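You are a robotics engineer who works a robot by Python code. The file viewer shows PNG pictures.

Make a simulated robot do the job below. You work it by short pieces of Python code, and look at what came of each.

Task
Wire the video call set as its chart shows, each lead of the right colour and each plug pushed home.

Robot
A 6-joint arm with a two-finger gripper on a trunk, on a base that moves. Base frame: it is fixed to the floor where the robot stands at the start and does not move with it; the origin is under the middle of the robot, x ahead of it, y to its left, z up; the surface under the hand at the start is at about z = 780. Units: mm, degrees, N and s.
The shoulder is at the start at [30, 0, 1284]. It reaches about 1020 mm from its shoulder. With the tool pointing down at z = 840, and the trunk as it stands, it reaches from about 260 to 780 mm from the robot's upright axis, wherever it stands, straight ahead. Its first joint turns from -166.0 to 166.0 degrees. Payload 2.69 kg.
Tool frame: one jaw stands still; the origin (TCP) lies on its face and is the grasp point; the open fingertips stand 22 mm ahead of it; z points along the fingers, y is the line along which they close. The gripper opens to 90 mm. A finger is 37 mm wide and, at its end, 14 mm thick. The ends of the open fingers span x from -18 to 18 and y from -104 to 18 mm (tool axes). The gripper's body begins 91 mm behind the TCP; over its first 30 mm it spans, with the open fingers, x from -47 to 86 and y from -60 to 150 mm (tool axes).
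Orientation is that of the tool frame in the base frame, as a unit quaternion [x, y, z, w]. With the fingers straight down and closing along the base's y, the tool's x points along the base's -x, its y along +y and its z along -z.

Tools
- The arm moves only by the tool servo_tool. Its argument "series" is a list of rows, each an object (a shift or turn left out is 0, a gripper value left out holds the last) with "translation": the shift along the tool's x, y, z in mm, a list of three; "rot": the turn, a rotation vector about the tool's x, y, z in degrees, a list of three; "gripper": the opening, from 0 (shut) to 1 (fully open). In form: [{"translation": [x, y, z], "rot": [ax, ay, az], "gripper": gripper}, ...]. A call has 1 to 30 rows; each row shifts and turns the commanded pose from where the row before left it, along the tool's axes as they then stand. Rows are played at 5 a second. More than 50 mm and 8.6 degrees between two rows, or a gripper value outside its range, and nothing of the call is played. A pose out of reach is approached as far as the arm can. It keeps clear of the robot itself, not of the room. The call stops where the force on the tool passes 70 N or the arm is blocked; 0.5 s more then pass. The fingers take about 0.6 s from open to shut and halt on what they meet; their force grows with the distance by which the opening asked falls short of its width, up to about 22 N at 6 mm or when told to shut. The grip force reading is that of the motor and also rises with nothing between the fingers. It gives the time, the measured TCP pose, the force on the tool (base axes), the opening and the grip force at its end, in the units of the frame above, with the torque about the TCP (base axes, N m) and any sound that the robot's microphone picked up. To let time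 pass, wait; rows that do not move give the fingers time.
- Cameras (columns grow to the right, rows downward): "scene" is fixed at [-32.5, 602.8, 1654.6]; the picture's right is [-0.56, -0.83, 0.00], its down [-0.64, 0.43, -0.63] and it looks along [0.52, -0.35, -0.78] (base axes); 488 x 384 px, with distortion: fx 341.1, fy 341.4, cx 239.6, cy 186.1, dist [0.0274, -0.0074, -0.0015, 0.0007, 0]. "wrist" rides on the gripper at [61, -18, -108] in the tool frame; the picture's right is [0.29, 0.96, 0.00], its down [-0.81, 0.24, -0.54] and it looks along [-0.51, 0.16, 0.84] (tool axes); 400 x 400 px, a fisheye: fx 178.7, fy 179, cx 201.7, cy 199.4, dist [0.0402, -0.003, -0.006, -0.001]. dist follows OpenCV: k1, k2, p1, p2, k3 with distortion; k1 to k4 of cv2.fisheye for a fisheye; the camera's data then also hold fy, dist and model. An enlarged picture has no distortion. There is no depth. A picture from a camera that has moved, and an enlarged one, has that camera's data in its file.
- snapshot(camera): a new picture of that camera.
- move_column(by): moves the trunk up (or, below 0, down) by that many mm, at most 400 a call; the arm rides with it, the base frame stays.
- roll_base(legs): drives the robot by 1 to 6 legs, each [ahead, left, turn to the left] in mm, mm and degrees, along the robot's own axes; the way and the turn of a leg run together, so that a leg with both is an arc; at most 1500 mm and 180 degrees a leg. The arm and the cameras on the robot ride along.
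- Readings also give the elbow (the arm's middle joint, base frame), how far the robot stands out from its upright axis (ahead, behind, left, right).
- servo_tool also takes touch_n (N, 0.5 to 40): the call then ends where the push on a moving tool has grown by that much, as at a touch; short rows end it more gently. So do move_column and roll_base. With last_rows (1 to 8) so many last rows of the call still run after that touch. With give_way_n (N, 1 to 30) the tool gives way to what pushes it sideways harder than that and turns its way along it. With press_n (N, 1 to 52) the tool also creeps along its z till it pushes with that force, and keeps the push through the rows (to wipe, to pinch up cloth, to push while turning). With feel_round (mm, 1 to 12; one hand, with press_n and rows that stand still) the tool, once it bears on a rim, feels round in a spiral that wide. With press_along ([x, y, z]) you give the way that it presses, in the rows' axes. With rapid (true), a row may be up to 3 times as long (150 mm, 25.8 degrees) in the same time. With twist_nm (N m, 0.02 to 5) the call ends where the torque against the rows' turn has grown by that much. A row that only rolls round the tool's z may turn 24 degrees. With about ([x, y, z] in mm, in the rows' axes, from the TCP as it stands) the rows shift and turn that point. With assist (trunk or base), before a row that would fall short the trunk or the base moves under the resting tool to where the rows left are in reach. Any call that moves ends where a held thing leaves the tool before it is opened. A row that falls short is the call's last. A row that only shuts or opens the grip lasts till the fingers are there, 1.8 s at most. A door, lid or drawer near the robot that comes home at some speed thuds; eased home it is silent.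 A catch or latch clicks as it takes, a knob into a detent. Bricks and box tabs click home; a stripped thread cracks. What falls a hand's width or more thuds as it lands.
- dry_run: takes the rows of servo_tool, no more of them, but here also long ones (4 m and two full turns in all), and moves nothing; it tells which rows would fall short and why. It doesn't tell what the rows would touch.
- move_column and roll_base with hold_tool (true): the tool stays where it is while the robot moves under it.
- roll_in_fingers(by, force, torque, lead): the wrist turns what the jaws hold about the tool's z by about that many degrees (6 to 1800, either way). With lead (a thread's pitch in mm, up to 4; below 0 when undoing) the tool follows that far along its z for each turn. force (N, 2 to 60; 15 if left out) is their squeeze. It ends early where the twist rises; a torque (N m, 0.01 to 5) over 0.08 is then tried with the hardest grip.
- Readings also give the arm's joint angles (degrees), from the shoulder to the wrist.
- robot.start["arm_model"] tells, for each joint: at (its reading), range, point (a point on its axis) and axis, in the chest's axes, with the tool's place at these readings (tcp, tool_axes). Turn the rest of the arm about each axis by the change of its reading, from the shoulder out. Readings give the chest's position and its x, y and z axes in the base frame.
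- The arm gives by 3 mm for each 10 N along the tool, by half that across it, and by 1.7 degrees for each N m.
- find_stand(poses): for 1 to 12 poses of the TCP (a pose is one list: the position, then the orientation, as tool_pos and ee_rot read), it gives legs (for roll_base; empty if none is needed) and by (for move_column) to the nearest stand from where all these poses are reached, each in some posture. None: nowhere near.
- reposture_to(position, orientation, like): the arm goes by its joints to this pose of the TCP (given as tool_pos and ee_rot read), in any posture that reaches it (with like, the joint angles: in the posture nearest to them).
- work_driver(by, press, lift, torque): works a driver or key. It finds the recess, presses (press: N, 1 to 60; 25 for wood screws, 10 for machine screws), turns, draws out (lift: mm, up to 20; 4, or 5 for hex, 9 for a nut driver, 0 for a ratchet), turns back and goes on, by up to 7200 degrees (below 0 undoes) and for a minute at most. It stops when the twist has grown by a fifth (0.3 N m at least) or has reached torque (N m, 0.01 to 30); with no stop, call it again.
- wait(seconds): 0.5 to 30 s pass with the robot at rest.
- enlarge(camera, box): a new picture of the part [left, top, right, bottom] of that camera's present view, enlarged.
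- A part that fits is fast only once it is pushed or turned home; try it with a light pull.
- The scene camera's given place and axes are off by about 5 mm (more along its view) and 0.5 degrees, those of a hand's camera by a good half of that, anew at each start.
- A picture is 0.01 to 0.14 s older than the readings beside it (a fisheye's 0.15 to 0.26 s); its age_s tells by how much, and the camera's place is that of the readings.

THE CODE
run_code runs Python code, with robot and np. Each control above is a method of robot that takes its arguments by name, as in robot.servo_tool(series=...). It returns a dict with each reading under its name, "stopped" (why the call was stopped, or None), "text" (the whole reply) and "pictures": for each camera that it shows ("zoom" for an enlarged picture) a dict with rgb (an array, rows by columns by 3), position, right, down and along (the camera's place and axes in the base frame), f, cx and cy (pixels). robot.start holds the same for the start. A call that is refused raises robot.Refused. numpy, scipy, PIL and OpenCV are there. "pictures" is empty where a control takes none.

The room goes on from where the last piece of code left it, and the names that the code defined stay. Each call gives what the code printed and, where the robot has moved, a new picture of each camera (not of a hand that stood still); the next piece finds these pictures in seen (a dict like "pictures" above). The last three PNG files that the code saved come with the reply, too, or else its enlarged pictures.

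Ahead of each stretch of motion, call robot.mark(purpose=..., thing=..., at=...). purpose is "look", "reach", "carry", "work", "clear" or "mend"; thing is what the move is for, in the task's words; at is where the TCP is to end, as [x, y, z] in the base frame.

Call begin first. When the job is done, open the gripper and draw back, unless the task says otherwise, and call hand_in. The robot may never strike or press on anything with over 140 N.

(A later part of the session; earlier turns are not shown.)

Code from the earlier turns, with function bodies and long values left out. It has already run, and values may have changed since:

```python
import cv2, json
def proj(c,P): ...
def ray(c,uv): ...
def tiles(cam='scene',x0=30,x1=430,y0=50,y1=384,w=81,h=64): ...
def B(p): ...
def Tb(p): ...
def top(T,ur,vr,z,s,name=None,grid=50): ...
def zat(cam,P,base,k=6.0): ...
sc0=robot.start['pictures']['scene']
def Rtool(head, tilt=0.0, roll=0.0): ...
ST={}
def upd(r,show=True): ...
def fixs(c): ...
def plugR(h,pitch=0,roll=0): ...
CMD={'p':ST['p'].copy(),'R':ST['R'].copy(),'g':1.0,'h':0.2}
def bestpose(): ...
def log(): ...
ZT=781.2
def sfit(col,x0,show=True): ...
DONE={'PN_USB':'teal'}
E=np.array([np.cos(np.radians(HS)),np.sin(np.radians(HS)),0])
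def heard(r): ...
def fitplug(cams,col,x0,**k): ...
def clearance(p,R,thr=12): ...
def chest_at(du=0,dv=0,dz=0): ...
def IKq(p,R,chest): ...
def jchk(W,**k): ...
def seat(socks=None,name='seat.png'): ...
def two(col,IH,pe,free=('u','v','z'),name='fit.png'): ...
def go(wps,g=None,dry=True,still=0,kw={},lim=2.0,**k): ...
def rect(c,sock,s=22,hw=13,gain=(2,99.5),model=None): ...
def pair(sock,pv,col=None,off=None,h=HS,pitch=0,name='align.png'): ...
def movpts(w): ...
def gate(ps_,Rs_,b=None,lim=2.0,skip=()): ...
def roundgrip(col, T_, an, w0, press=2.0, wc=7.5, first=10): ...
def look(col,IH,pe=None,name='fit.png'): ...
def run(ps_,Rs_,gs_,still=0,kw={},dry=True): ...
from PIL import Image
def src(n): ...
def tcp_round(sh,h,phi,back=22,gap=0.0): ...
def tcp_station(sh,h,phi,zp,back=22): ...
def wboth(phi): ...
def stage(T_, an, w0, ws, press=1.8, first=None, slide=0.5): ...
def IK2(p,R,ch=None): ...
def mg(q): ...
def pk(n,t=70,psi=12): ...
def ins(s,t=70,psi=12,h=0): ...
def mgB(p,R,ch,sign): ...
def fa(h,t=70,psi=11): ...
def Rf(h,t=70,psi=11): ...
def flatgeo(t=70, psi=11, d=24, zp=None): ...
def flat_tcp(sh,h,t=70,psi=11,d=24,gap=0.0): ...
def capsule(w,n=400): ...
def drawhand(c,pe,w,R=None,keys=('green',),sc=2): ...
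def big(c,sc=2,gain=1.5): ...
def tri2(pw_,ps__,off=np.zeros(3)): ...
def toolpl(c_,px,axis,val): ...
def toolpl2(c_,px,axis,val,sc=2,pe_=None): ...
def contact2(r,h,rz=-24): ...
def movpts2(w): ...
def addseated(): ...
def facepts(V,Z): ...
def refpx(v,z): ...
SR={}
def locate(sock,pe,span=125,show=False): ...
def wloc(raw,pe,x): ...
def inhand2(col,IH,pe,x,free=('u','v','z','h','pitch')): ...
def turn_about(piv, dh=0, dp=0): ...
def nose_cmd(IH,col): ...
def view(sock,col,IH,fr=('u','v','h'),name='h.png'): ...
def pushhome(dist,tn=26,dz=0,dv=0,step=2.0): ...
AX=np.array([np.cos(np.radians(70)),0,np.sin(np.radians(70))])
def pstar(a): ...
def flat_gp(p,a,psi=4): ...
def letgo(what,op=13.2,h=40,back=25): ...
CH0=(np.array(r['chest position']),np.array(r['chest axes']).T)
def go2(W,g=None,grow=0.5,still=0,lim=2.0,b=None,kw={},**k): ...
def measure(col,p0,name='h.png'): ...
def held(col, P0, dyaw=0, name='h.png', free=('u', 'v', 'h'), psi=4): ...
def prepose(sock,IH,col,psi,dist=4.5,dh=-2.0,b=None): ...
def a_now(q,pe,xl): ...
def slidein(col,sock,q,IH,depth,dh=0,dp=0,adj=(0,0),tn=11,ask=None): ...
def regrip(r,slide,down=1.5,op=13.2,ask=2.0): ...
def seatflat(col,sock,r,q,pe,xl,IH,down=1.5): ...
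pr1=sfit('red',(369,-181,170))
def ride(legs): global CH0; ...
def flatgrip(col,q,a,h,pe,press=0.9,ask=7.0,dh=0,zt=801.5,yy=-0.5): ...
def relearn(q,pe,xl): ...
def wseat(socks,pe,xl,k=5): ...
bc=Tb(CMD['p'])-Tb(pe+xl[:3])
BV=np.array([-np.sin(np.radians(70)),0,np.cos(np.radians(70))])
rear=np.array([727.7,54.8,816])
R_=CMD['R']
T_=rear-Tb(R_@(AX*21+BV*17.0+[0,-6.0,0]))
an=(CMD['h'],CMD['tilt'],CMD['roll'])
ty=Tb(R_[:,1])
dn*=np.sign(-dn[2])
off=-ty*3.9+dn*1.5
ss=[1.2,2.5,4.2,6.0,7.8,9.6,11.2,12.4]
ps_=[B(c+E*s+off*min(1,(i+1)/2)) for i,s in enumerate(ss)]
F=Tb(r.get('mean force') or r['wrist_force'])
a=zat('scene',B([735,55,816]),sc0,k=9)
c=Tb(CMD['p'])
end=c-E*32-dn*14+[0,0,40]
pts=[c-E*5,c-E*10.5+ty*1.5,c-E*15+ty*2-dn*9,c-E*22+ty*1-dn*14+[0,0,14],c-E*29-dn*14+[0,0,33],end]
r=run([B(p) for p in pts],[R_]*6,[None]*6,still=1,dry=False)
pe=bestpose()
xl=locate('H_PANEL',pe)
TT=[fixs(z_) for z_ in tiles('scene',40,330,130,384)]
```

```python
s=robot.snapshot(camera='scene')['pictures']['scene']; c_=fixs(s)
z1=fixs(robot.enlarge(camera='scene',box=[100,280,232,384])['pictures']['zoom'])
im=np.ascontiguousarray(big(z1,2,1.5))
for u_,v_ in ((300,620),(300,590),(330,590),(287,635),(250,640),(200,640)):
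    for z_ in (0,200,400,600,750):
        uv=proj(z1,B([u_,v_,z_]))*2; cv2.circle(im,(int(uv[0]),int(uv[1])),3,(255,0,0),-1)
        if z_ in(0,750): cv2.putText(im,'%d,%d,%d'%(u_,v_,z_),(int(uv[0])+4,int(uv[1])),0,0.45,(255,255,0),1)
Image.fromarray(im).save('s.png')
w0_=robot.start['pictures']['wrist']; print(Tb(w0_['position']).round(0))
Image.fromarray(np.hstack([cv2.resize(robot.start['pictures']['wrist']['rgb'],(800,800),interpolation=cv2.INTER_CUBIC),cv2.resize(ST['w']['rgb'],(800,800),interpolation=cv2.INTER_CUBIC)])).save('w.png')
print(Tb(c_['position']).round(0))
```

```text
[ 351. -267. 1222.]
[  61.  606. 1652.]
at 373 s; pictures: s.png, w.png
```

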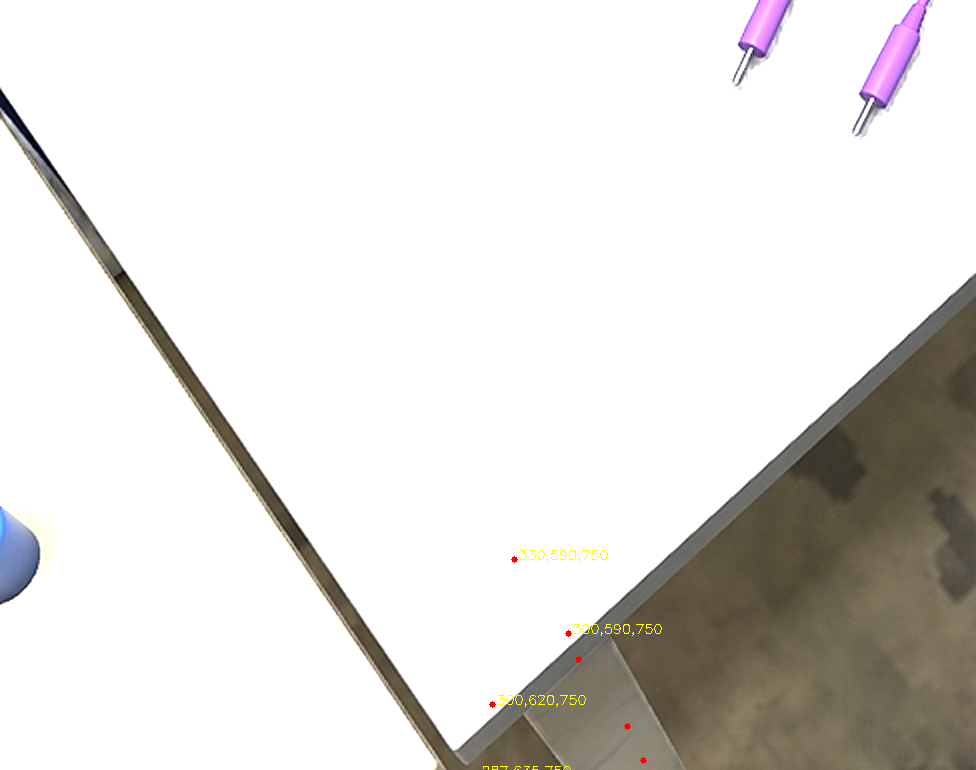

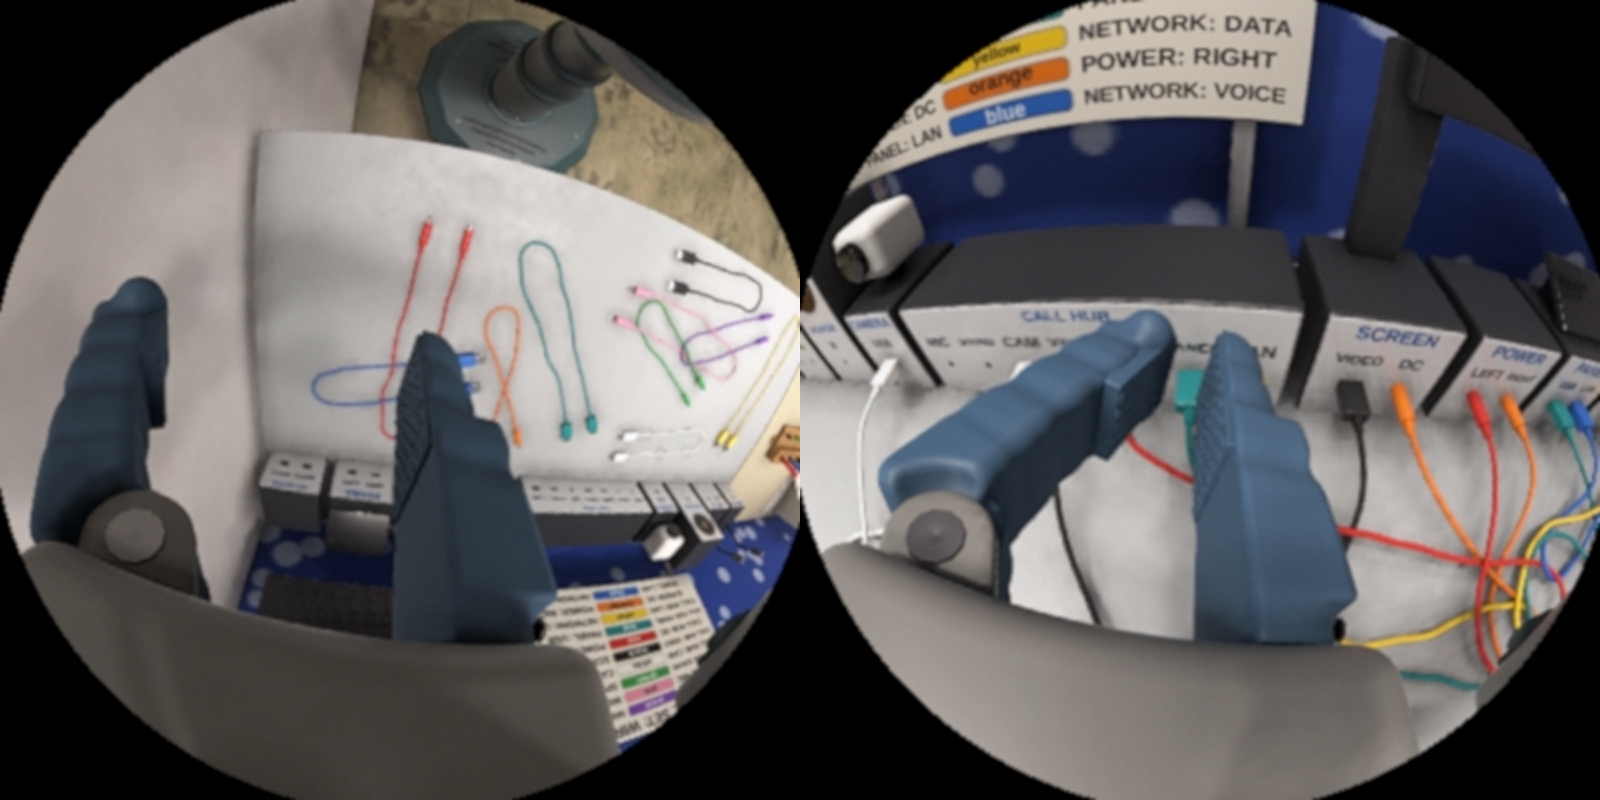

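```python
z1=fixs(robot.enlarge(camera='scene',box=[320,190,400,270])['pictures']['zoom']); print(z1['rgb'].shape)
for px in ((338,252),(343,256),(347,253)):
    d=ray(c_,np.array(px,float)); o=c_['position']; print(Tb(o+d*(0-o[2])/d[2]).round(0))
pgB=sfit('green',(551,279,50)); pgA=sfit('green',(575,277,50))
here=Tb(np.r_[ST['r']['robot x, y, heading'][:2],0]); print(here.round(0))
def chest_T(u,v,dz=0): return chest_at(u-here[0],v-here[1],dz)
for (u_,v_) in ((25,500),(15,520),(10,540)):
  for dz in (0,-70):
    ch=chest_T(u_,v_,dz); print((u_,v_,dz),'leg %.0f'%np.hypot(300-u_,582-v_),mgB(B(flat_gp(pgB,18)),Rf(50,70,4),ch,1)[1].round(0),mgB(*ins('H_SOUND',70,0,-2.5),ch,1)[1].round(0),mgB(*ins('SPK_IN',70,-14,-2.5),ch,1)[1].round(0))
a=zat('scene',B([560,270,786]),sc0,k=8); Image.fromarray(big(a,2,1.0)).save('s.png')
```

```text
(385, 488, 3)
[ 354. -386.    0.]
[ 321. -386.    0.]
[ 317. -417.    0.]
green {'u': 548.48, 'v': 278.63, 'h': 49.27, 'rms': 0.1}
green {'u': 571.33, 'v': 275.88, 'h': 48.5, 'rms': 0.1}
[ 75. 206.   0.]
(25, 500, 0) leg 287 [ 50.  54. 104.  74.  75.  19.] [ 33.  52. 102. 141.  48.  17.] [ 15.  47. 115. 160.  54.  21.]
(25, 500, -70) leg 287 [ 50.  45. 106.  73.  77.  25.] [ 33.  44. 104. 137.  43.  23.] [ 15.  38. 117. 158.  47.  24.]
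(15, 520, 0) leg 292 [51. 55. 99. 73. 76. 22.] [ 34.  53.  98. 138.  47.  20.] [ 17.  48. 113. 157.  53.  22.]
(15, 520, -70) leg 292 [ 51.  47. 102.  72.  78.  27.] [ 34.  45. 100. 134.  42.  26.] [ 17.  39. 114. 155.  46.  26.]
(10, 540, 0) leg 293 [52. 57. 95. 72. 77. 24.] [ 35.  54.  95. 135.  46.  22.] [ 19.  49. 111. 155.  52.  24.]
(10, 540, -70) leg 293 [52. 49. 98. 71. 79. 29.] [ 35.  47.  97. 131.  42.  29.] [ 19.  40. 112. 152.  46.  28.]
at 373 s; pictures: s.png
```

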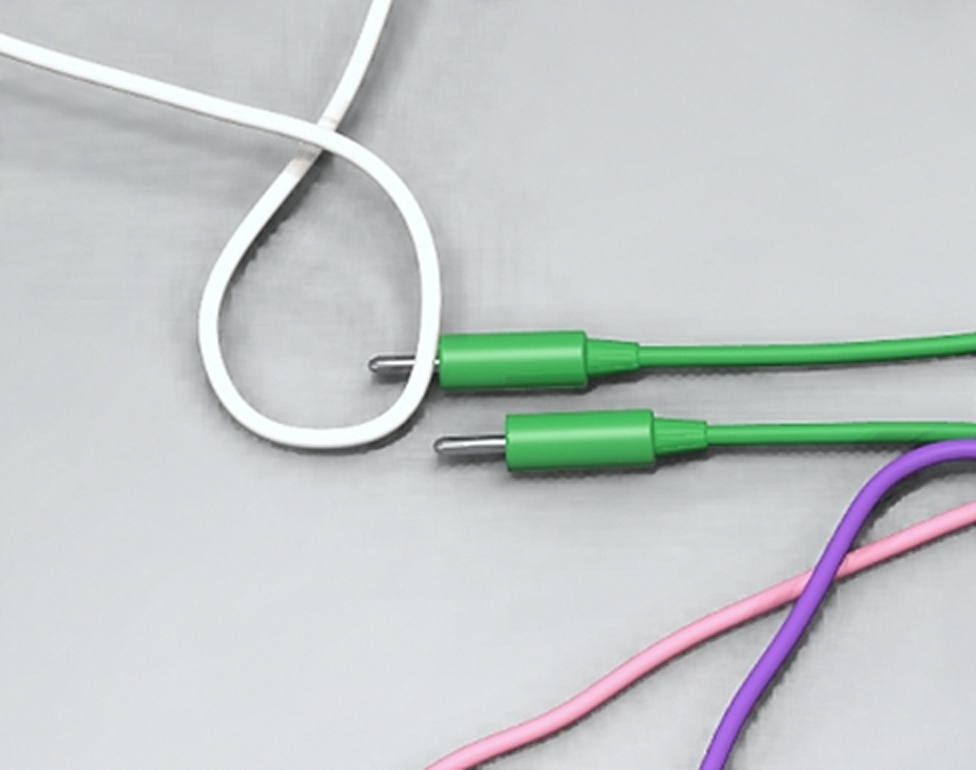

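```python
for p_ in (pgB,pgA):
    q_=fitplug([p_['c']],'green',[p_['u'],p_['v'],p_['z'],p_['h']],free=('u','v','h','L','W'),blurs=(0.8,0.4),ign=None)
pp=sfit('purple',(397,433,117),show=False); q_=fitplug([pp['c']],'purple',[pp['u'],pp['v'],pp['z'],pp['h']],free=('u','v','h','L','W'),blurs=(0.8,0.4))
pp=sfit('pink',(401,62,-93),show=False); q_=fitplug([pp['c']],'pink',[pp['u'],pp['v'],pp['z'],pp['h']],free=('u','v','h','L','W'),blurs=(0.8,0.4))
q_=fitplug([pr1['c']],'red',[pr1['u'],pr1['v'],pr1['z'],pr1['h']],free=('u','v','h','L','W'),blurs=(0.8,0.4))
```

```text
green {'u': 548.53, 'v': 278.71, 'h': 49.33, 'L': 27.43, 'W': 10.68, 'rms': 0.09}
green {'u': 571.39, 'v': 275.97, 'h': 48.57, 'L': 27.45, 'W': 10.73, 'rms': 0.09}
purple {'u': 398.52, 'v': 430.72, 'h': 116.22, 'rms': 0.06}
purple {'u': 398.53, 'v': 430.68, 'h': 116.23, 'L': 26.99, 'W': 10.71, 'rms': 0.04}
pink {'u': 399.26, 'v': 67.18, 'h': -96.23, 'rms': 0.08}
pink {'u': 399.26, 'v': 67.18, 'h': -96.2, 'L': 27.72, 'W': 11.34, 'rms': 0.06}
red {'u': 369.01, 'v': -180.65, 'h': 170.13, 'L': 26.78, 'W': 10.65, 'rms': 0.05}
at 373 s; pictures: 1472_zoom.png, 1473_zoom.png
```

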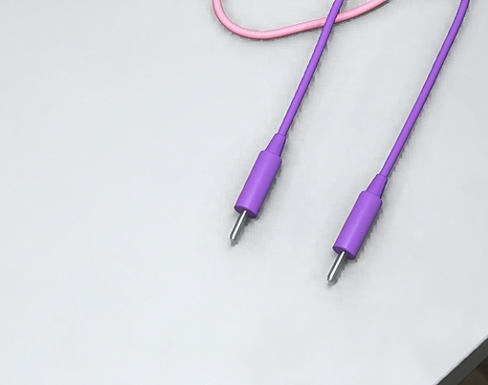

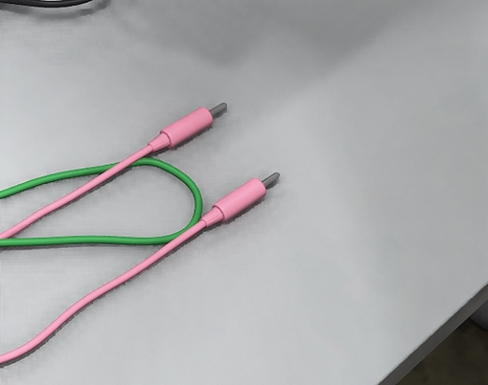

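```python
gp=flat_gp(pgB,18); gl=flat_gp(pgB,51)
robot.mark(purpose='reach',thing='green plug 1',at=[float(x) for x in B(gp)])
r=ride([[-50,304,0]]); log()
pe=bestpose(); bf=Tb(CMD['p'])-Tb(pe)+[-2.3,1.0,-2.3]; print(bf.round(1))
bf=np.array([0.,0.,1.5])
h_=np.radians(pgB['h']); ef=np.array([np.cos(h_),np.sin(h_),0]); el=np.array([-np.sin(h_),np.cos(h_),0])
an=fa(pgB['h'],70,4)
W=[(gl+bf+[20,20,55],*fa(42,70,2)),(gl+bf+el*4.5+[0,0,17],*an)]
jchk(W,rad=50)
r=go2(W,g=18.6,still=1,rad=50)
qw,pe=measure('green',pgB)
```

```text
t=375.5 tcp(T) [633.4 353.1 883.9] yaw/pitch/roll [142.74  65.05 -36.9 ] F(T) [-0.   1.1 -0.5] M [-0.01 -0.05  0.  ] w 13.2 gf 0.0 stop None
  base [ 23. 517.   0.] 8.5 cmd [632.9 350.7 885.1]
  cmd [632.9 350.7 885.1] read [633.4 353.1 883.9] cam [684.2  47.5 883.7]
[-2.8 -0.4 -0.3]
rows 10 min [ 27.  36. 102.  70.  59.  21.] max [ 54.  53. 130. 145.  77.  25.] step [ 5.  3.  5. 12.  4.  2.]
t=378.3 tcp(T) [515.1 239.4 823.3] yaw/pitch/roll [-121.26   69.84   10.05] F(T) [0.8 0.2 0. ] M [ 0.02 -0.03  0.02] w 18.1 gf 0.1 stop None
  cmd [516.4 239.  822.9] read [515.1 239.4 823.3] cam [515.6 239.6 822.8]
green {'u': 547.82, 'v': 277.52, 'z': 782.2, 'h': 50.06, 'rms': 0.05}
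  in tool [-21.3  -2.6  60.9] a 49.9
at 378 s; pictures: scene, wrist, h.png
```

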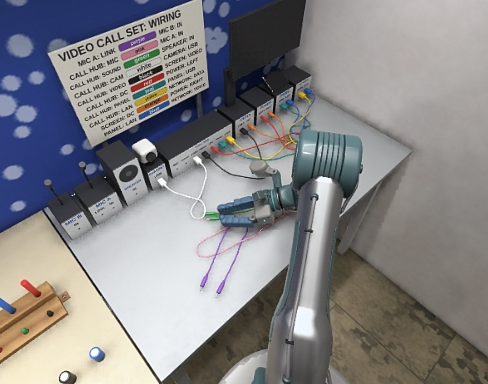

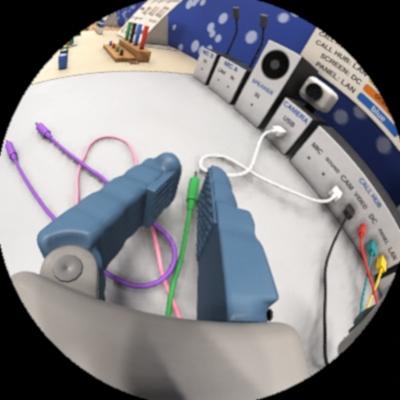

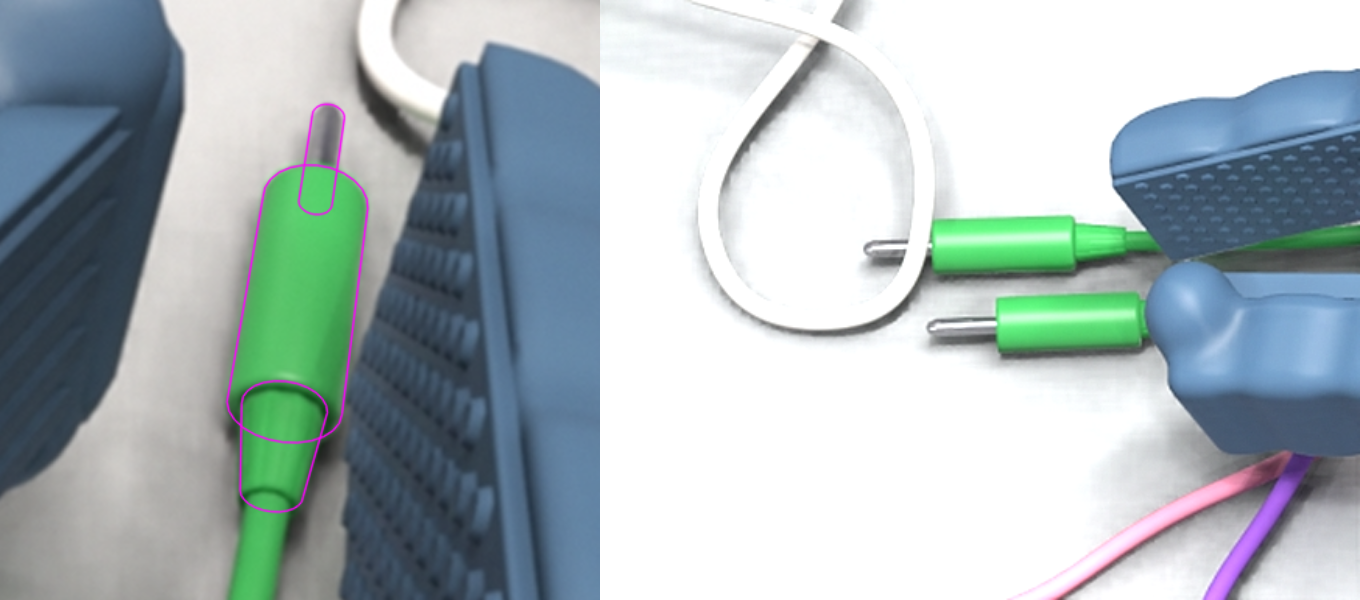

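```python
CT=np.array([-16.9,0.2,20.1])
Sc=Tb(CMD['p']+CMD['R']@qw['P']); hq=qw['h']+(CMD['h']+180-np.degrees(np.arctan2(*Tb(ST['R']@AX)[1::-1])))
print('heading',hq)
h_=np.radians(hq); ef=np.array([np.cos(h_),np.sin(h_),0]); el=np.array([-np.sin(h_),np.cos(h_),0])
ztab=Tb(CMD['p'])[2]-22.6+Tb(Rf(hq,70,4)@CT)[2]
def cpose(s,l,z_,t,psi,h=None,S=None):
    R=Rf(hq if h is None else h,t,psi); P=np.r_[(Sc+ef*s+el*l)[:2],ztab+z_]; return B(P-Tb(R@CT)),R
K=[(-38,-1.5,17,67,1),(-39,-2.6,11,62,-4),(-39,-2.8,5,58,-8),(-39,-2.8,1.6,58,-8),(-36,-5.8,1.3,58,-8),(-30.5,-7.9,1.3,59,-7),(-22,-8.1,1.3,62,-4),(-13,-8.1,1.3,66,-1),(-6.5,-8,1.2,69,3),(-4.7,-7.8,0.6,70,4),(-4.7,-7.8,-0.8,70,4)]
PR=[cpose(*k_) for k_ in K]; ps_=[p for p,R in PR]; Rs_=[R for p,R in PR]
bq=Tb(CMD['p'])-Tb(pe)+[0,0,ztab-ZT-(Tb(CMD['p'])-Tb(pe))[2]]
for k_,p,R in zip(K,ps_,Rs_): print(k_,Tb(p).round(1),[x for x in clearance(Tb(p)-bq,R,14) if x[0]!='fixed'])
r=run(ps_,Rs_,[None]*len(K),still=2,kw=dict(touch_n=14)); CMD.update(h=hq-180,tilt=-70,roll=-4); contact2(r,hq)
qw2,pe=measure('green',qw)
```

```text
heading 50.03637771623551
(-38, -1.5, 17, 67, 1) [517.8 237.8 818. ] []
(-39, -2.6, 11, 62, -4) [520.9 236.6 812.9] []
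(-39, -2.8, 5, 58, -8) [523.5 236.6 807.4] [('moving', 'table', 10.8)]
(-39, -2.8, 1.6, 58, -8) [523.5 236.6 804. ] [('moving', 'table', 7.4)]
(-36, -5.8, 1.3, 58, -8) [527.8 237.  803.7] [('moving', 'table', 7.1)]
(-30.5, -7.9, 1.3, 59, -7) [532.3 239.8 803.6] [('moving', 'table', 6.5)]
(-22, -8.1, 1.3, 62, -4) [536.1 246.1 803.2] [('moving', 'table', 4.8)]
(-13, -8.1, 1.3, 66, -1) [539.8 252.5 802.6] [('moving', 'table', 2.8)]
(-6.5, -8, 1.2, 69, 3) [541.8 257.7 801.8] [('green', 'table', 11.9), ('moving', 'table', 0.6)]
(-4.7, -7.8, 0.6, 70, 4) [542.3 259.1 800.9] [('green', 'table', 9.0), ('moving', 'table', -0.6)]
(-4.7, -7.8, -0.8, 70, 4) [542.3 259.1 799.5] [('green', 'table', 7.6), ('moving', 'table', -2.0)]
t=380.6 tcp(T) [533.3 244.  805.6] yaw/pitch/roll [-140.66   59.28  -12.67] F(T) [0.7 1.1 3.7] M [ 0.08 -0.06 -0.01] w 18.1 gf 0.1 stop stopped in row 8: the force on the tool changed by as much as was asked; the commanded pose now lies on the row's line, as far along as the tool got
!! STOPPED
  F fwd/left/up [1.3 0.2 3.7] M [   4. -103.  -10.] contact fwd 19.5 left -0.2
  cmd [535.  244.8 809.8] read [533.3 244.  805.6] cam [532.5 243.8 803.5]
green {'u': 547.41, 'v': 277.57, 'z': 782.16, 'h': 48.86, 'rms': 0.04}
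  in tool [-2.6 -7.8 42.2] a 38.7
at 381 s; pictures: scene, wrist, h.png
```

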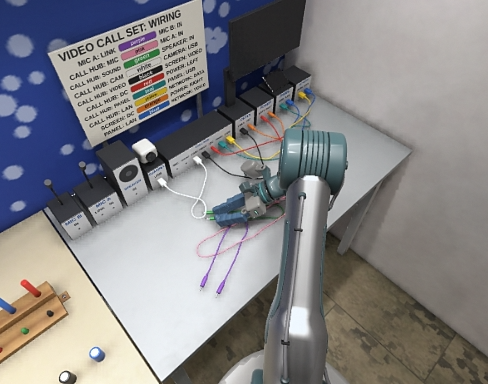

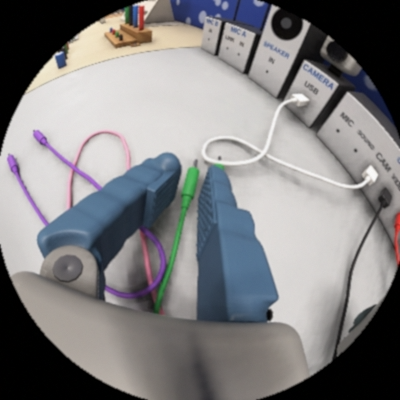

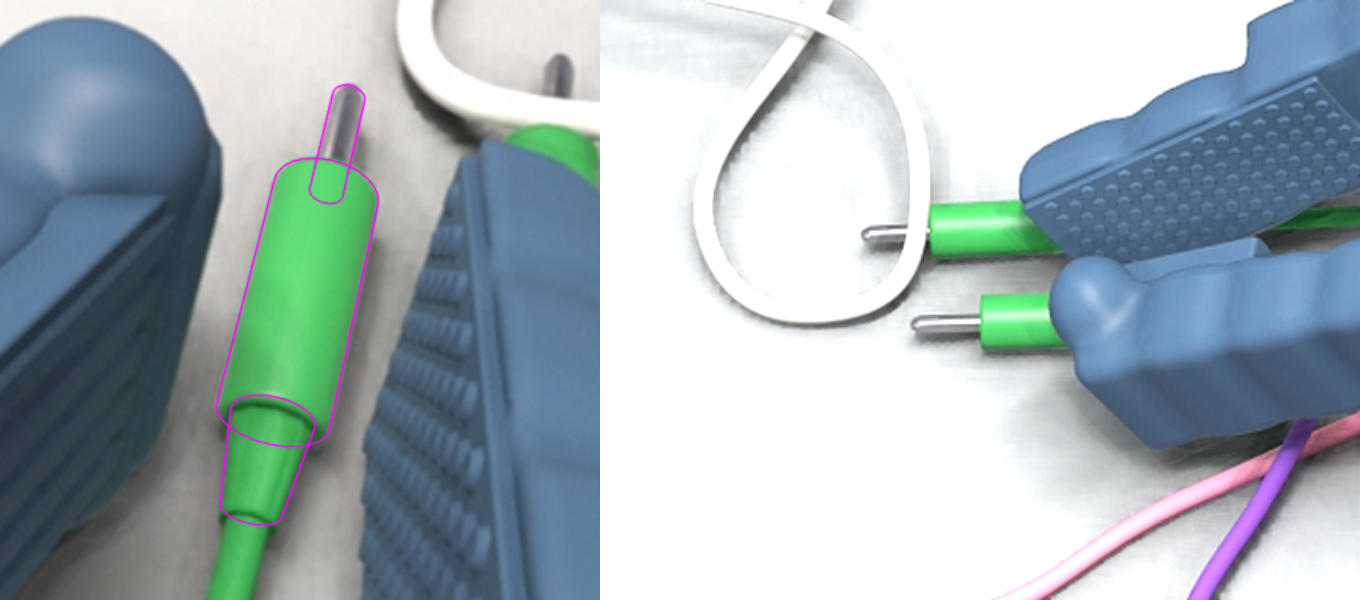

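```python
Sc=Tb(CMD['p']+CMD['R']@qw2['P']); hq=49.4
h_=np.radians(hq); ef=np.array([np.cos(h_),np.sin(h_),0]); el=np.array([-np.sin(h_),np.cos(h_),0])
CB=np.array([[-16.9,0.2,20.1],[-16.9,14,20.1]])
low=lambda R: min(Tb(R@p)[2] for p in CB)
ztab=Tb(CMD['p'])[2]+1.1+low(CMD['R'])
cc=Tb(CMD['p']+CMD['R']@CT)-Sc; print('corner now s,l',(cc@ef).round(1),(cc@el).round(1))
def cpose(s,l,z_,t,psi):
    R=Rf(hq,t,psi); P=(Sc+ef*s+el*l)-Tb(R@CT); P[2]=ztab+z_-low(R); return B(P),R
K=[(cc@ef+1,-8.2,1.2,61,-5.5),(-19,-8.4,1.4,64,-2),(-12,-8.3,1.3,67,1),(-6.5,-8,1.2,69.5,3.5),(-4.7,-7.8,0.5,70,4),(-4.7,-7.8,-0.8,70,4)]
PR=[cpose(*k_) for k_ in K]; ps_=[p for p,R in PR]; Rs_=[R for p,R in PR]
print([Tb(p).round(1) for p in [CMD['p']]+ps_])
r=run(ps_,Rs_,[None]*len(K),still=2,kw=dict(touch_n=14)); CMD.update(h=hq-180,tilt=-70,roll=-4); contact2(r,hq)
qw2,pe=measure('green',qw2)
```

```text
corner now s,l -26.1 -8.2
[array([535. , 244.8, 809.8]), array([534.9, 245.5, 811.8]), array([537. , 250. , 810.7]), array([539.8, 255.3, 809.5]), array([541.7, 259.5, 808.8]), array([542.4, 261. , 808. ]), array([542.4, 261. , 806.7])]
t=382.6 tcp(T) [539.2 259.1 802.8] yaw/pitch/roll [-119.68   69.48   11.59] F(T) [-1.8 -0.2  0.8] M [0.01 0.06 0.03] w 18.1 gf 0.2 stop None
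  F fwd/left/up [-1.2 -0.1  1.2] M [51. 32. 30.] contact fwd -3.2 left 46.3
  cmd [542.4 261.  806.7] read [539.2 259.1 802.8] cam [539.5 259.5 800.6]
green {'u': 547.89, 'v': 276.86, 'z': 782.52, 'h': 48.81, 'rms': 0.04}
  in tool [-11.1  -6.3  24.2] a 18.9
at 383 s; pictures: scene, wrist, h.png
```

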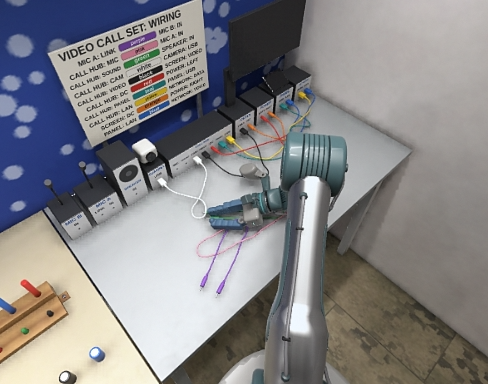

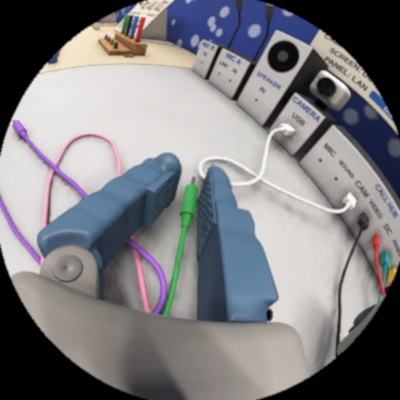

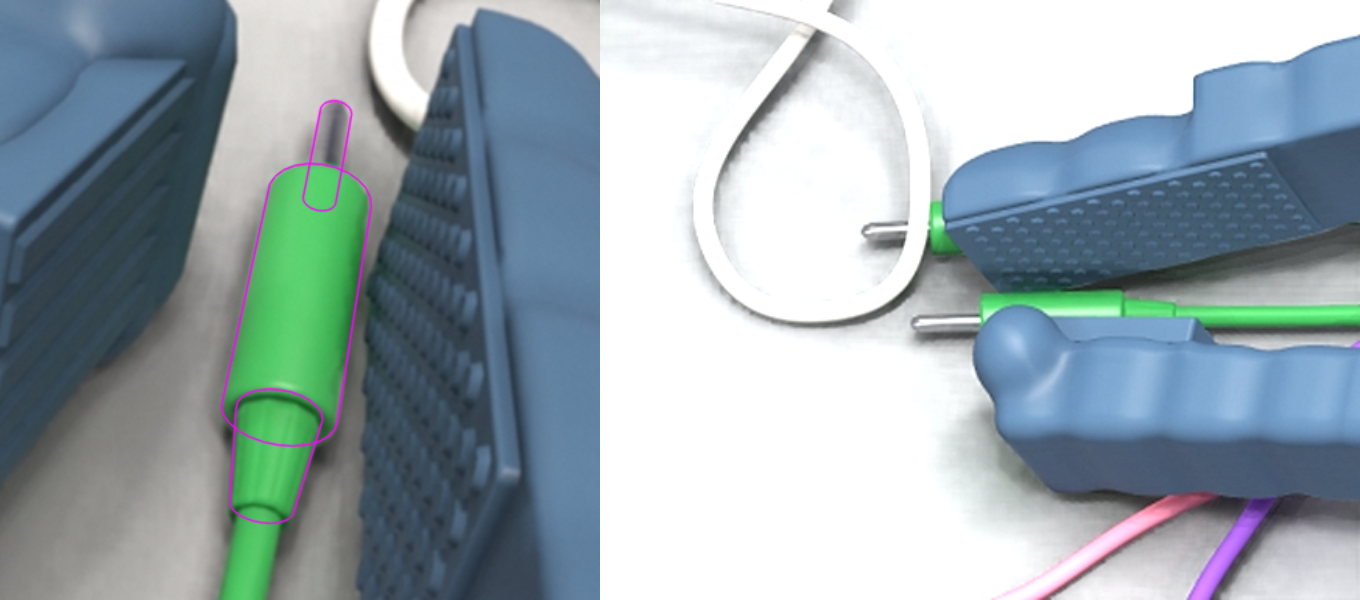

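```python
c=Tb(CMD['p'])
r=run([B(c+[0,0,-0.8]),B(c+[0,0,-1.5])],[CMD['R']]*2,[14/90,None],still=2,dry=False); contact2(r,hq)
ST['zc']=Tb(CMD['p'])[2]+r['mean force'][2]*0.3
r=upd(robot.servo_tool(series=[{'gripper':7.0/90},{},{}])); CMD['g']=7.0/90; contact2(r,hq)
IH=held('green',pstar(19)+[0,1.7,0]); log()
```

```text
t=383.8 tcp(T) [539.1 259.2 802.4] yaw/pitch/roll [-119.77   69.88   11.17] F(T) [-3.5  2.3  4.6] M [ 0.08 -0.    0.06] w 14.5 gf 0.1 stop None
  F fwd/left/up [-0.   3.6  4.9] M [ 51. -63.  60.] contact fwd 13.0 left -7.2
t=384.8 tcp(T) [539.  259.2 802.4] yaw/pitch/roll [-120.47   69.8    10.92] F(T) [-3.5  2.8  8.3] M [ 0.13 -0.03  0.06] w 9.3 gf 13.6 stop None
  F fwd/left/up [0.  4.2 7.4] M [  60. -116.   60.] contact fwd 15.5 left -5.4
green {'u': 548.41, 'v': 275.73, 'h': 50.21, 'rms': 0.05}
  predicted {'u': 548.24, 'v': 276.9, 'z': 784.02, 'h': 49.28, 'pitch': -0.14, 'roll': 0.25}
  in tool [-10.   -4.7  23. ] a 18.2 yaw in hand 0.9
  cmd [542.4 261.  805.2] read [539.  259.2 802.4] cam [539.4 259.9 800.7]
at 385 s; pictures: scene, wrist, h.png
```

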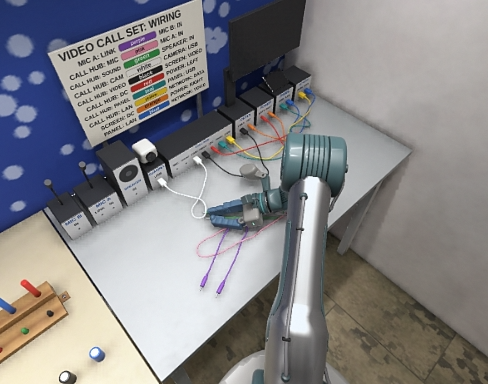

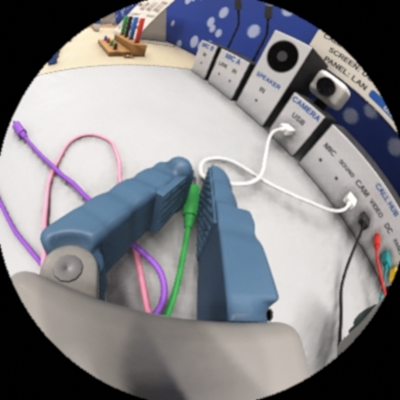

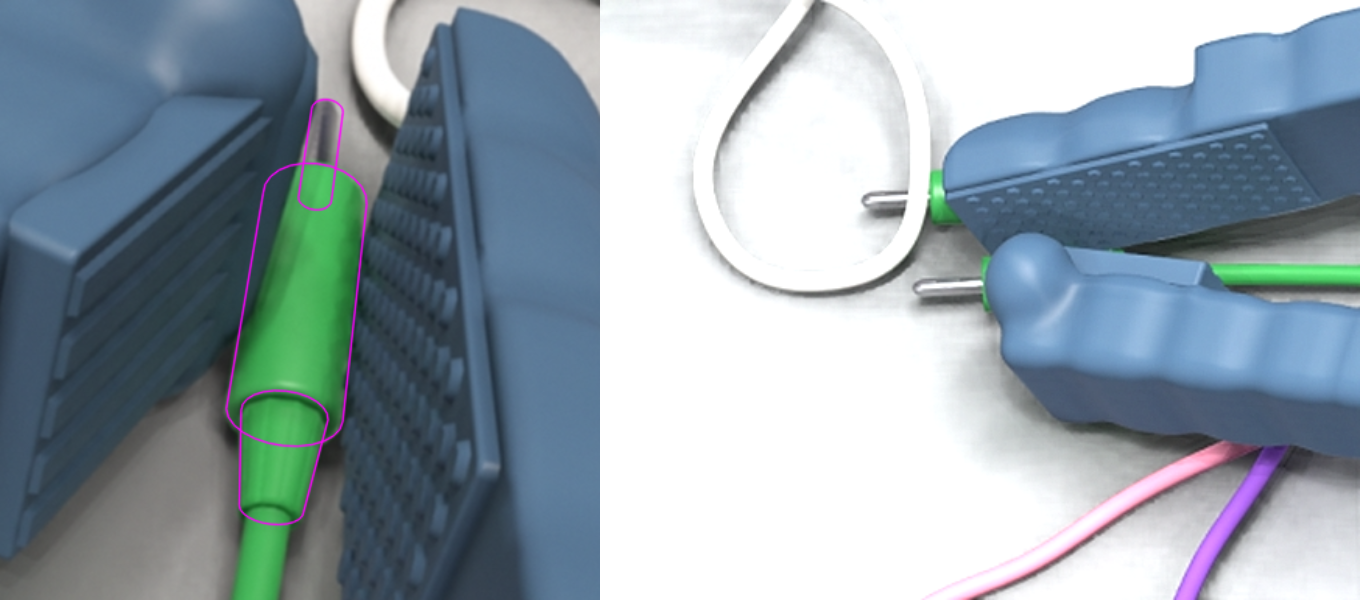

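```python
IH=(IH[0],Rf(0,70,4).T@plugR(2.0))
bi=Tb(CMD['p'])+[0,0,2.2]-Tb(bestpose())+[-2.6,1.0,-2.3]; print(bi.round(1))
pre,an=prepose('H_SOUND',IH,'green',1,dist=5.5); print(pre.round(1),clearance(pre-bi+E*14,Rtool(*an),8))
robot.mark(purpose='carry',thing='green plug 1 to CALL HUB SOUND',at=[float(x) for x in B(pre-bi)])
c=Tb(CMD['p'])
W=[(c+[0,0,34],CMD['h'],CMD['tilt'],CMD['roll']),(pre+[-60,8,22],*fa(10,70,2)),(pre+[-8,0,0],*an),(pre,*an)]
jchk(W,rad=40,wmax=6.5,vmax=36)
r=go2(W,still=2,rad=40,wmax=6.5,vmax=36,b=bi-[0,0,1],lim=1.0)
q3,pe,xl=view('H_SOUND','green',IH)
```

```text
[0.6 2.4 3.6]
[720.1 204.  836.9] [('fixed', 'row2', -3.9), ('fixed', 'p_H_CAM', 5.6), ('moving', 'row2', 5.8)]
rows 12 min [ 34.  47. 102.  74.  49.  16.] max [ 51.  53. 109. 140.  76.  24.] step [3. 2. 2. 9. 3. 2.]
   1 [ 542.  261.  814. -131.  -70.   -4.] [('fixed', 'table', 3.9), ('moving', 'table', 4.8)]
t=387.6 tcp(T) [716.7 201.5 831.6] yaw/pitch/roll [-179.43   69.77    3.15] F(T) [-0.9  0.5  0.6] M [-0.01  0.    0.01] w 9.3 gf 13.0 stop None
  cmd [720.1 204.  836.9] read [716.7 201.5 831.6] cam [717.3 203.  832.1]
  located by 23 patches; shift [3.63 0.29 1.41] rot [-0.16 -0.23 -0.14] rms 0.19 [816, 838, 860]
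green {'u': 739.43, 'v': 205.98, 'h': -1.14, 'rms': 0.04}
   from [739.38 205.59 816.27] nose [753.43 205.7  816.25]
    socket-nose [ 3.91 -0.8  -0.14]
at 388 s; pictures: scene, wrist, h.png
```

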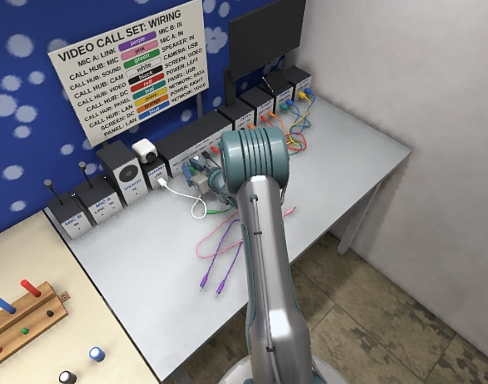

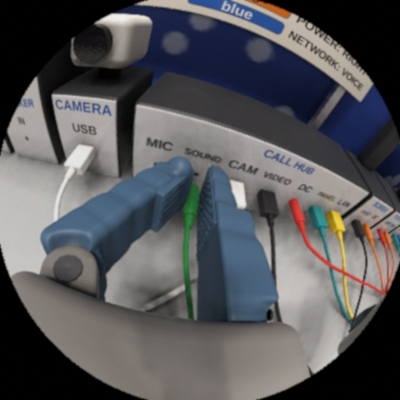

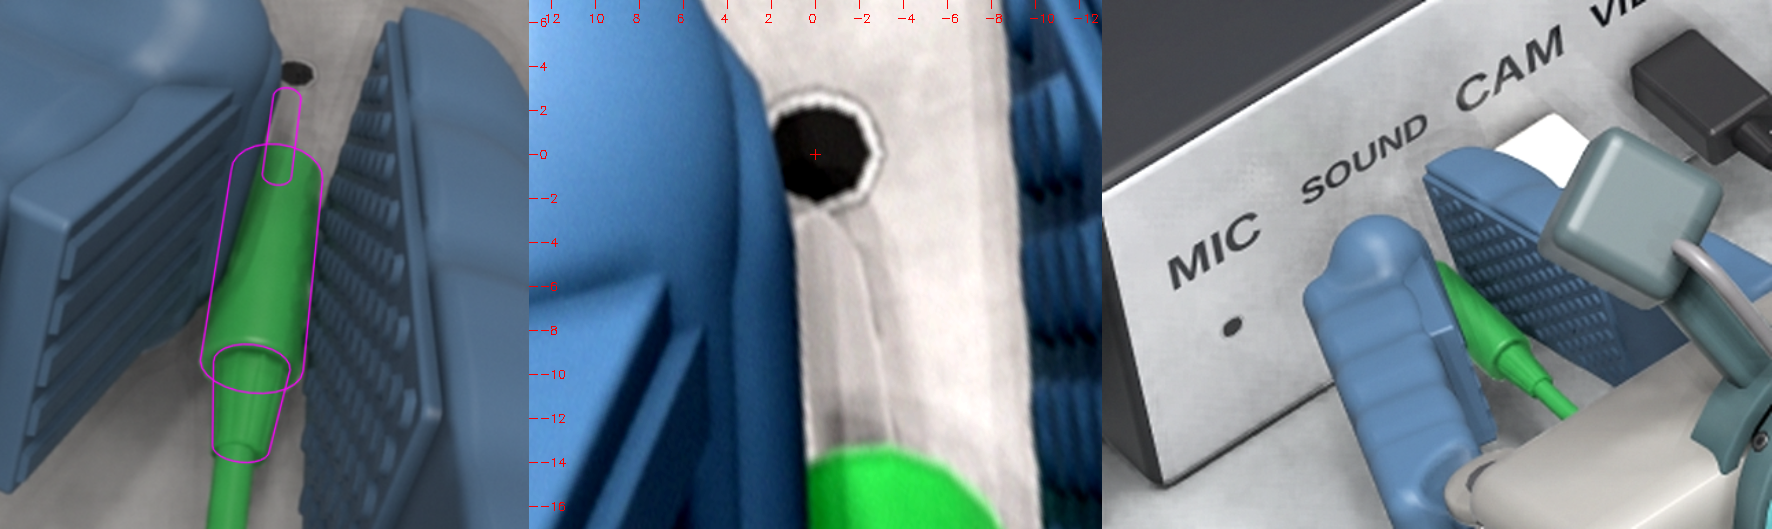

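```python
def regrip(r,slide,down=1.5,op=13.2,ask=2.0):
    f=max(0,-Tb(r['wrist_force'] if r['stopped'] else r['mean force'])[0]); rl=f/2.5
    c=Tb(CMD['p'])-E*rl; R_=CMD['R']; ty=Tb(R_[:,1]); dn=np.cross(ty,E); dn*=np.sign(-dn[2])
    ps_=[B(c+E*0.8),B(c+E*0.6+ty*0.4),B(c-E*slide*0.15+ty*0.5),B(c-E*slide*0.65+ty*0.5+dn*down*0.5),B(c-E*slide+ty*0.2+dn*down),B(c-E*slide+dn*down)]
    return run(ps_,[R_]*6,[None,op/90,None,None,None,ask/90],still=2,dry=False),R_.T@B(E*slide-dn*down)
IH=relearn(q3,pe,xl); print(IH[0].round(1),IH[0]@AX)
r=slidein('green','H_SOUND',q3,IH,8.6,adj=(0.1,0))
q3,pe,xl=view('H_SOUND','green',IH); dep=-(SR['H_SOUND']-q3['nose'])[0]
if dep>6: r,IH2,ok=seatflat('green','H_SOUND',r,q3,pe,xl,IH,down=2.0); print(ok)
```

```text
[-9.4 -4.5 23.3] 18.689028866943833
t=390.1 tcp(T) [729.8 201.5 831.1] yaw/pitch/roll [-179.53   69.68    3.21] F(T) [-3.1  1.   1.1] M [ 0.02 -0.02  0.03] w 9.3 gf 14.0 stop stopped in row 10: the force on the tool changed by as much as was asked; the commanded pose now lies on the row's line, as far along as the tool got
!! STOPPED
  F [-10.5   0.9  -0.3] []
  cmd [731.5 202.3 835.3] read [729.8 201.5 831.1] cam [729.9 201.4 830.7]
  located by 18 patches; shift [ 3.09 -0.28  2.17] rot [-0.19 -0.21  0.01] rms 0.14 [816, 838, 860]
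green {'u': 750.96, 'v': 205.2, 'h': -1.02, 'rms': 0.04}
   from [752.18 204.19 816.48] nose [764.95 204.95 816.43]
    socket-nose [-7.61 -0.05 -0.32]
  a 17.9
t=392.3 tcp(T) [717.9 201.2 828.8] yaw/pitch/roll [179.93  69.69   2.83] F(T) [ 0.5 -0.8 -0.3] M [ 0.01  0.05 -0.05] w 9.3 gf 13.7 stop None
  cmd [719.9 202.3 833.3] read [717.9 201.2 828.8] cam [720.  200.8 828.3]
  located by 23 patches; shift [ 2.68 -0.25  1.61] rot [-0.2  -0.27 -0.08] rms 0.17 [816, 838, 860]
green {'u': 750.13, 'v': 205.3, 'h': -0.16, 'rms': 0.03}
   from [750.42 204.17 816.15] nose [764.13 205.27 816.1 ]
    socket-nose [-6.78 -0.36  0.01]
  depth 6.8 a 28.3 F [ 0.1 -0.8 -0.1]
t=394.5 tcp(T) [725.7 200.4 828.6] yaw/pitch/roll [179.8   68.87   2.52] F(T) [-22.5   0.5   2.1] M [0.05 0.31 0.09] w 8.6 gf 13.3 stop None heard: snap
  F [-21.7  -0.3   1. ] ['heard: snap']
t=395.6 tcp(T) [724.1 202.6 828.7] yaw/pitch/roll [-179.85   69.53    2.97] F(T) [ 3.4 -2.9 -0.1] M [-0.04  0.01 -0.08] w 9.0 gf 14.1 stop None
  pull [ 2.9 -3.1 -0.1] back 11.9
  cmd [723.3 202.2 833.3] read [724.1 202.6 828.7] cam [724.4 202.7 827.9]
  located by 20 patches; shift [ 3.78 -0.81  2.51] rot [-0.06 -0.19 -0.1 ] rms 0.19 [816, 838, 860]
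green {'u': 756.69, 'v': 205.35, 'h': -1.43, 'rms': 0.03}
   from [756.67 205.49 816.52] nose [770.68 205.   816.43]
    socket-nose [-13.34  -0.1   -0.32]
True
at 396 s; pictures: scene, wrist, h.png
```

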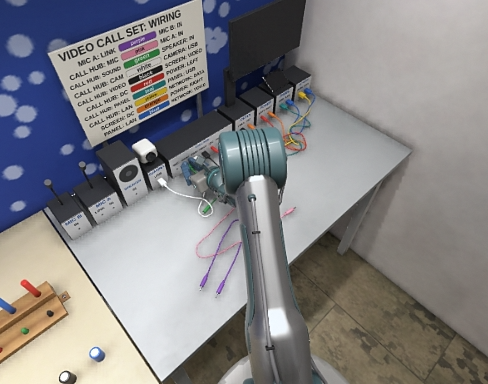

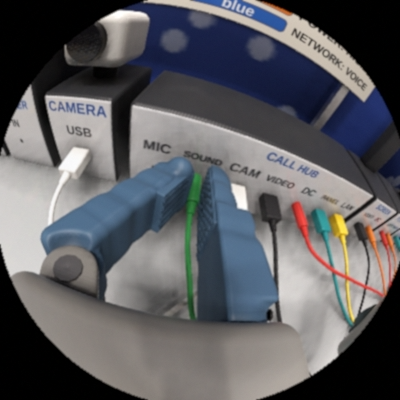

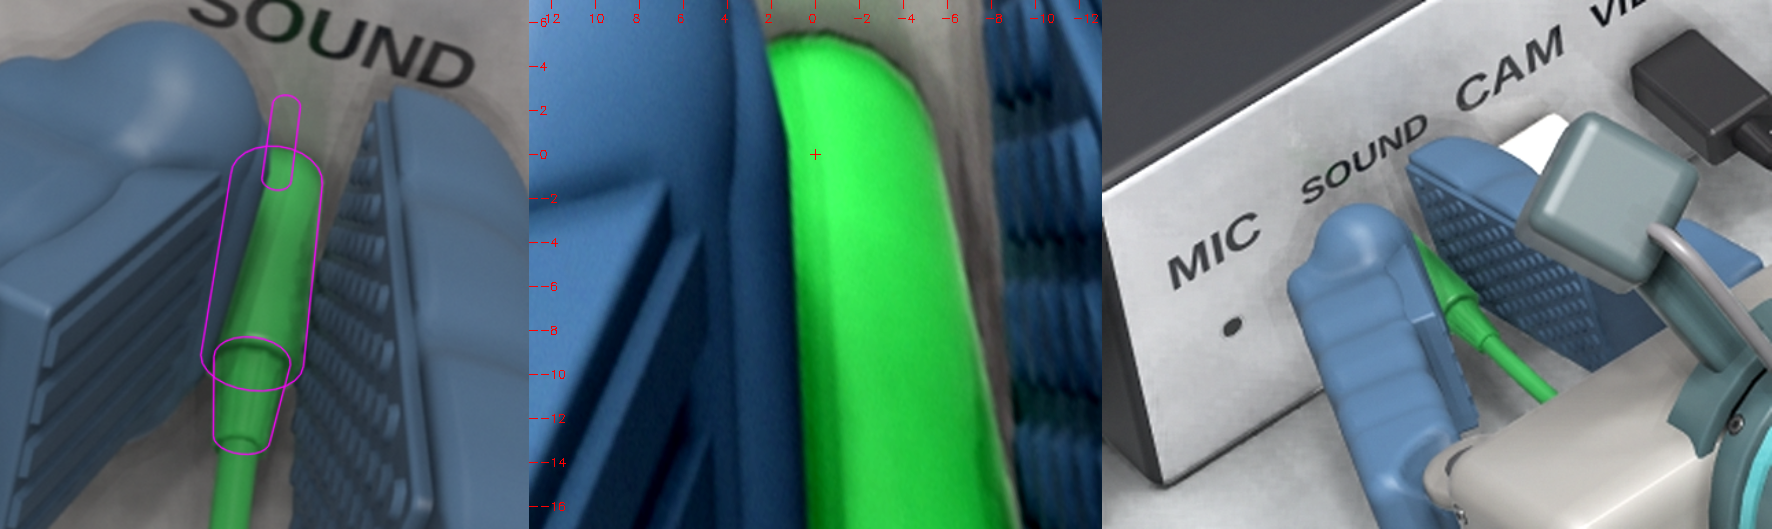

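```python
DONE['H_SOUND']='green'; addseated()
r=letgo('green plug in CALL HUB SOUND',h=60,back=35)
a=zat('scene',B([560,270,786]),sc0,k=6); Image.fromarray(big(a,2,1.0)).save('s.png')
TT=[fixs(z_) for z_ in tiles('scene',120,330,130,330)]
im=top(TT,(330,800),(0,500),784,2.2,'top.png')
```

```text
t=397.3 tcp(T) [689.2 202.6 887.3] yaw/pitch/roll [-179.77   69.53    2.89] F(T) [0.  0.3 0. ] M [ 0.04  0.03 -0.01] w 13.0 gf 0.1 stop None
at 397 s; pictures: scene, wrist, s.png, top.png
```

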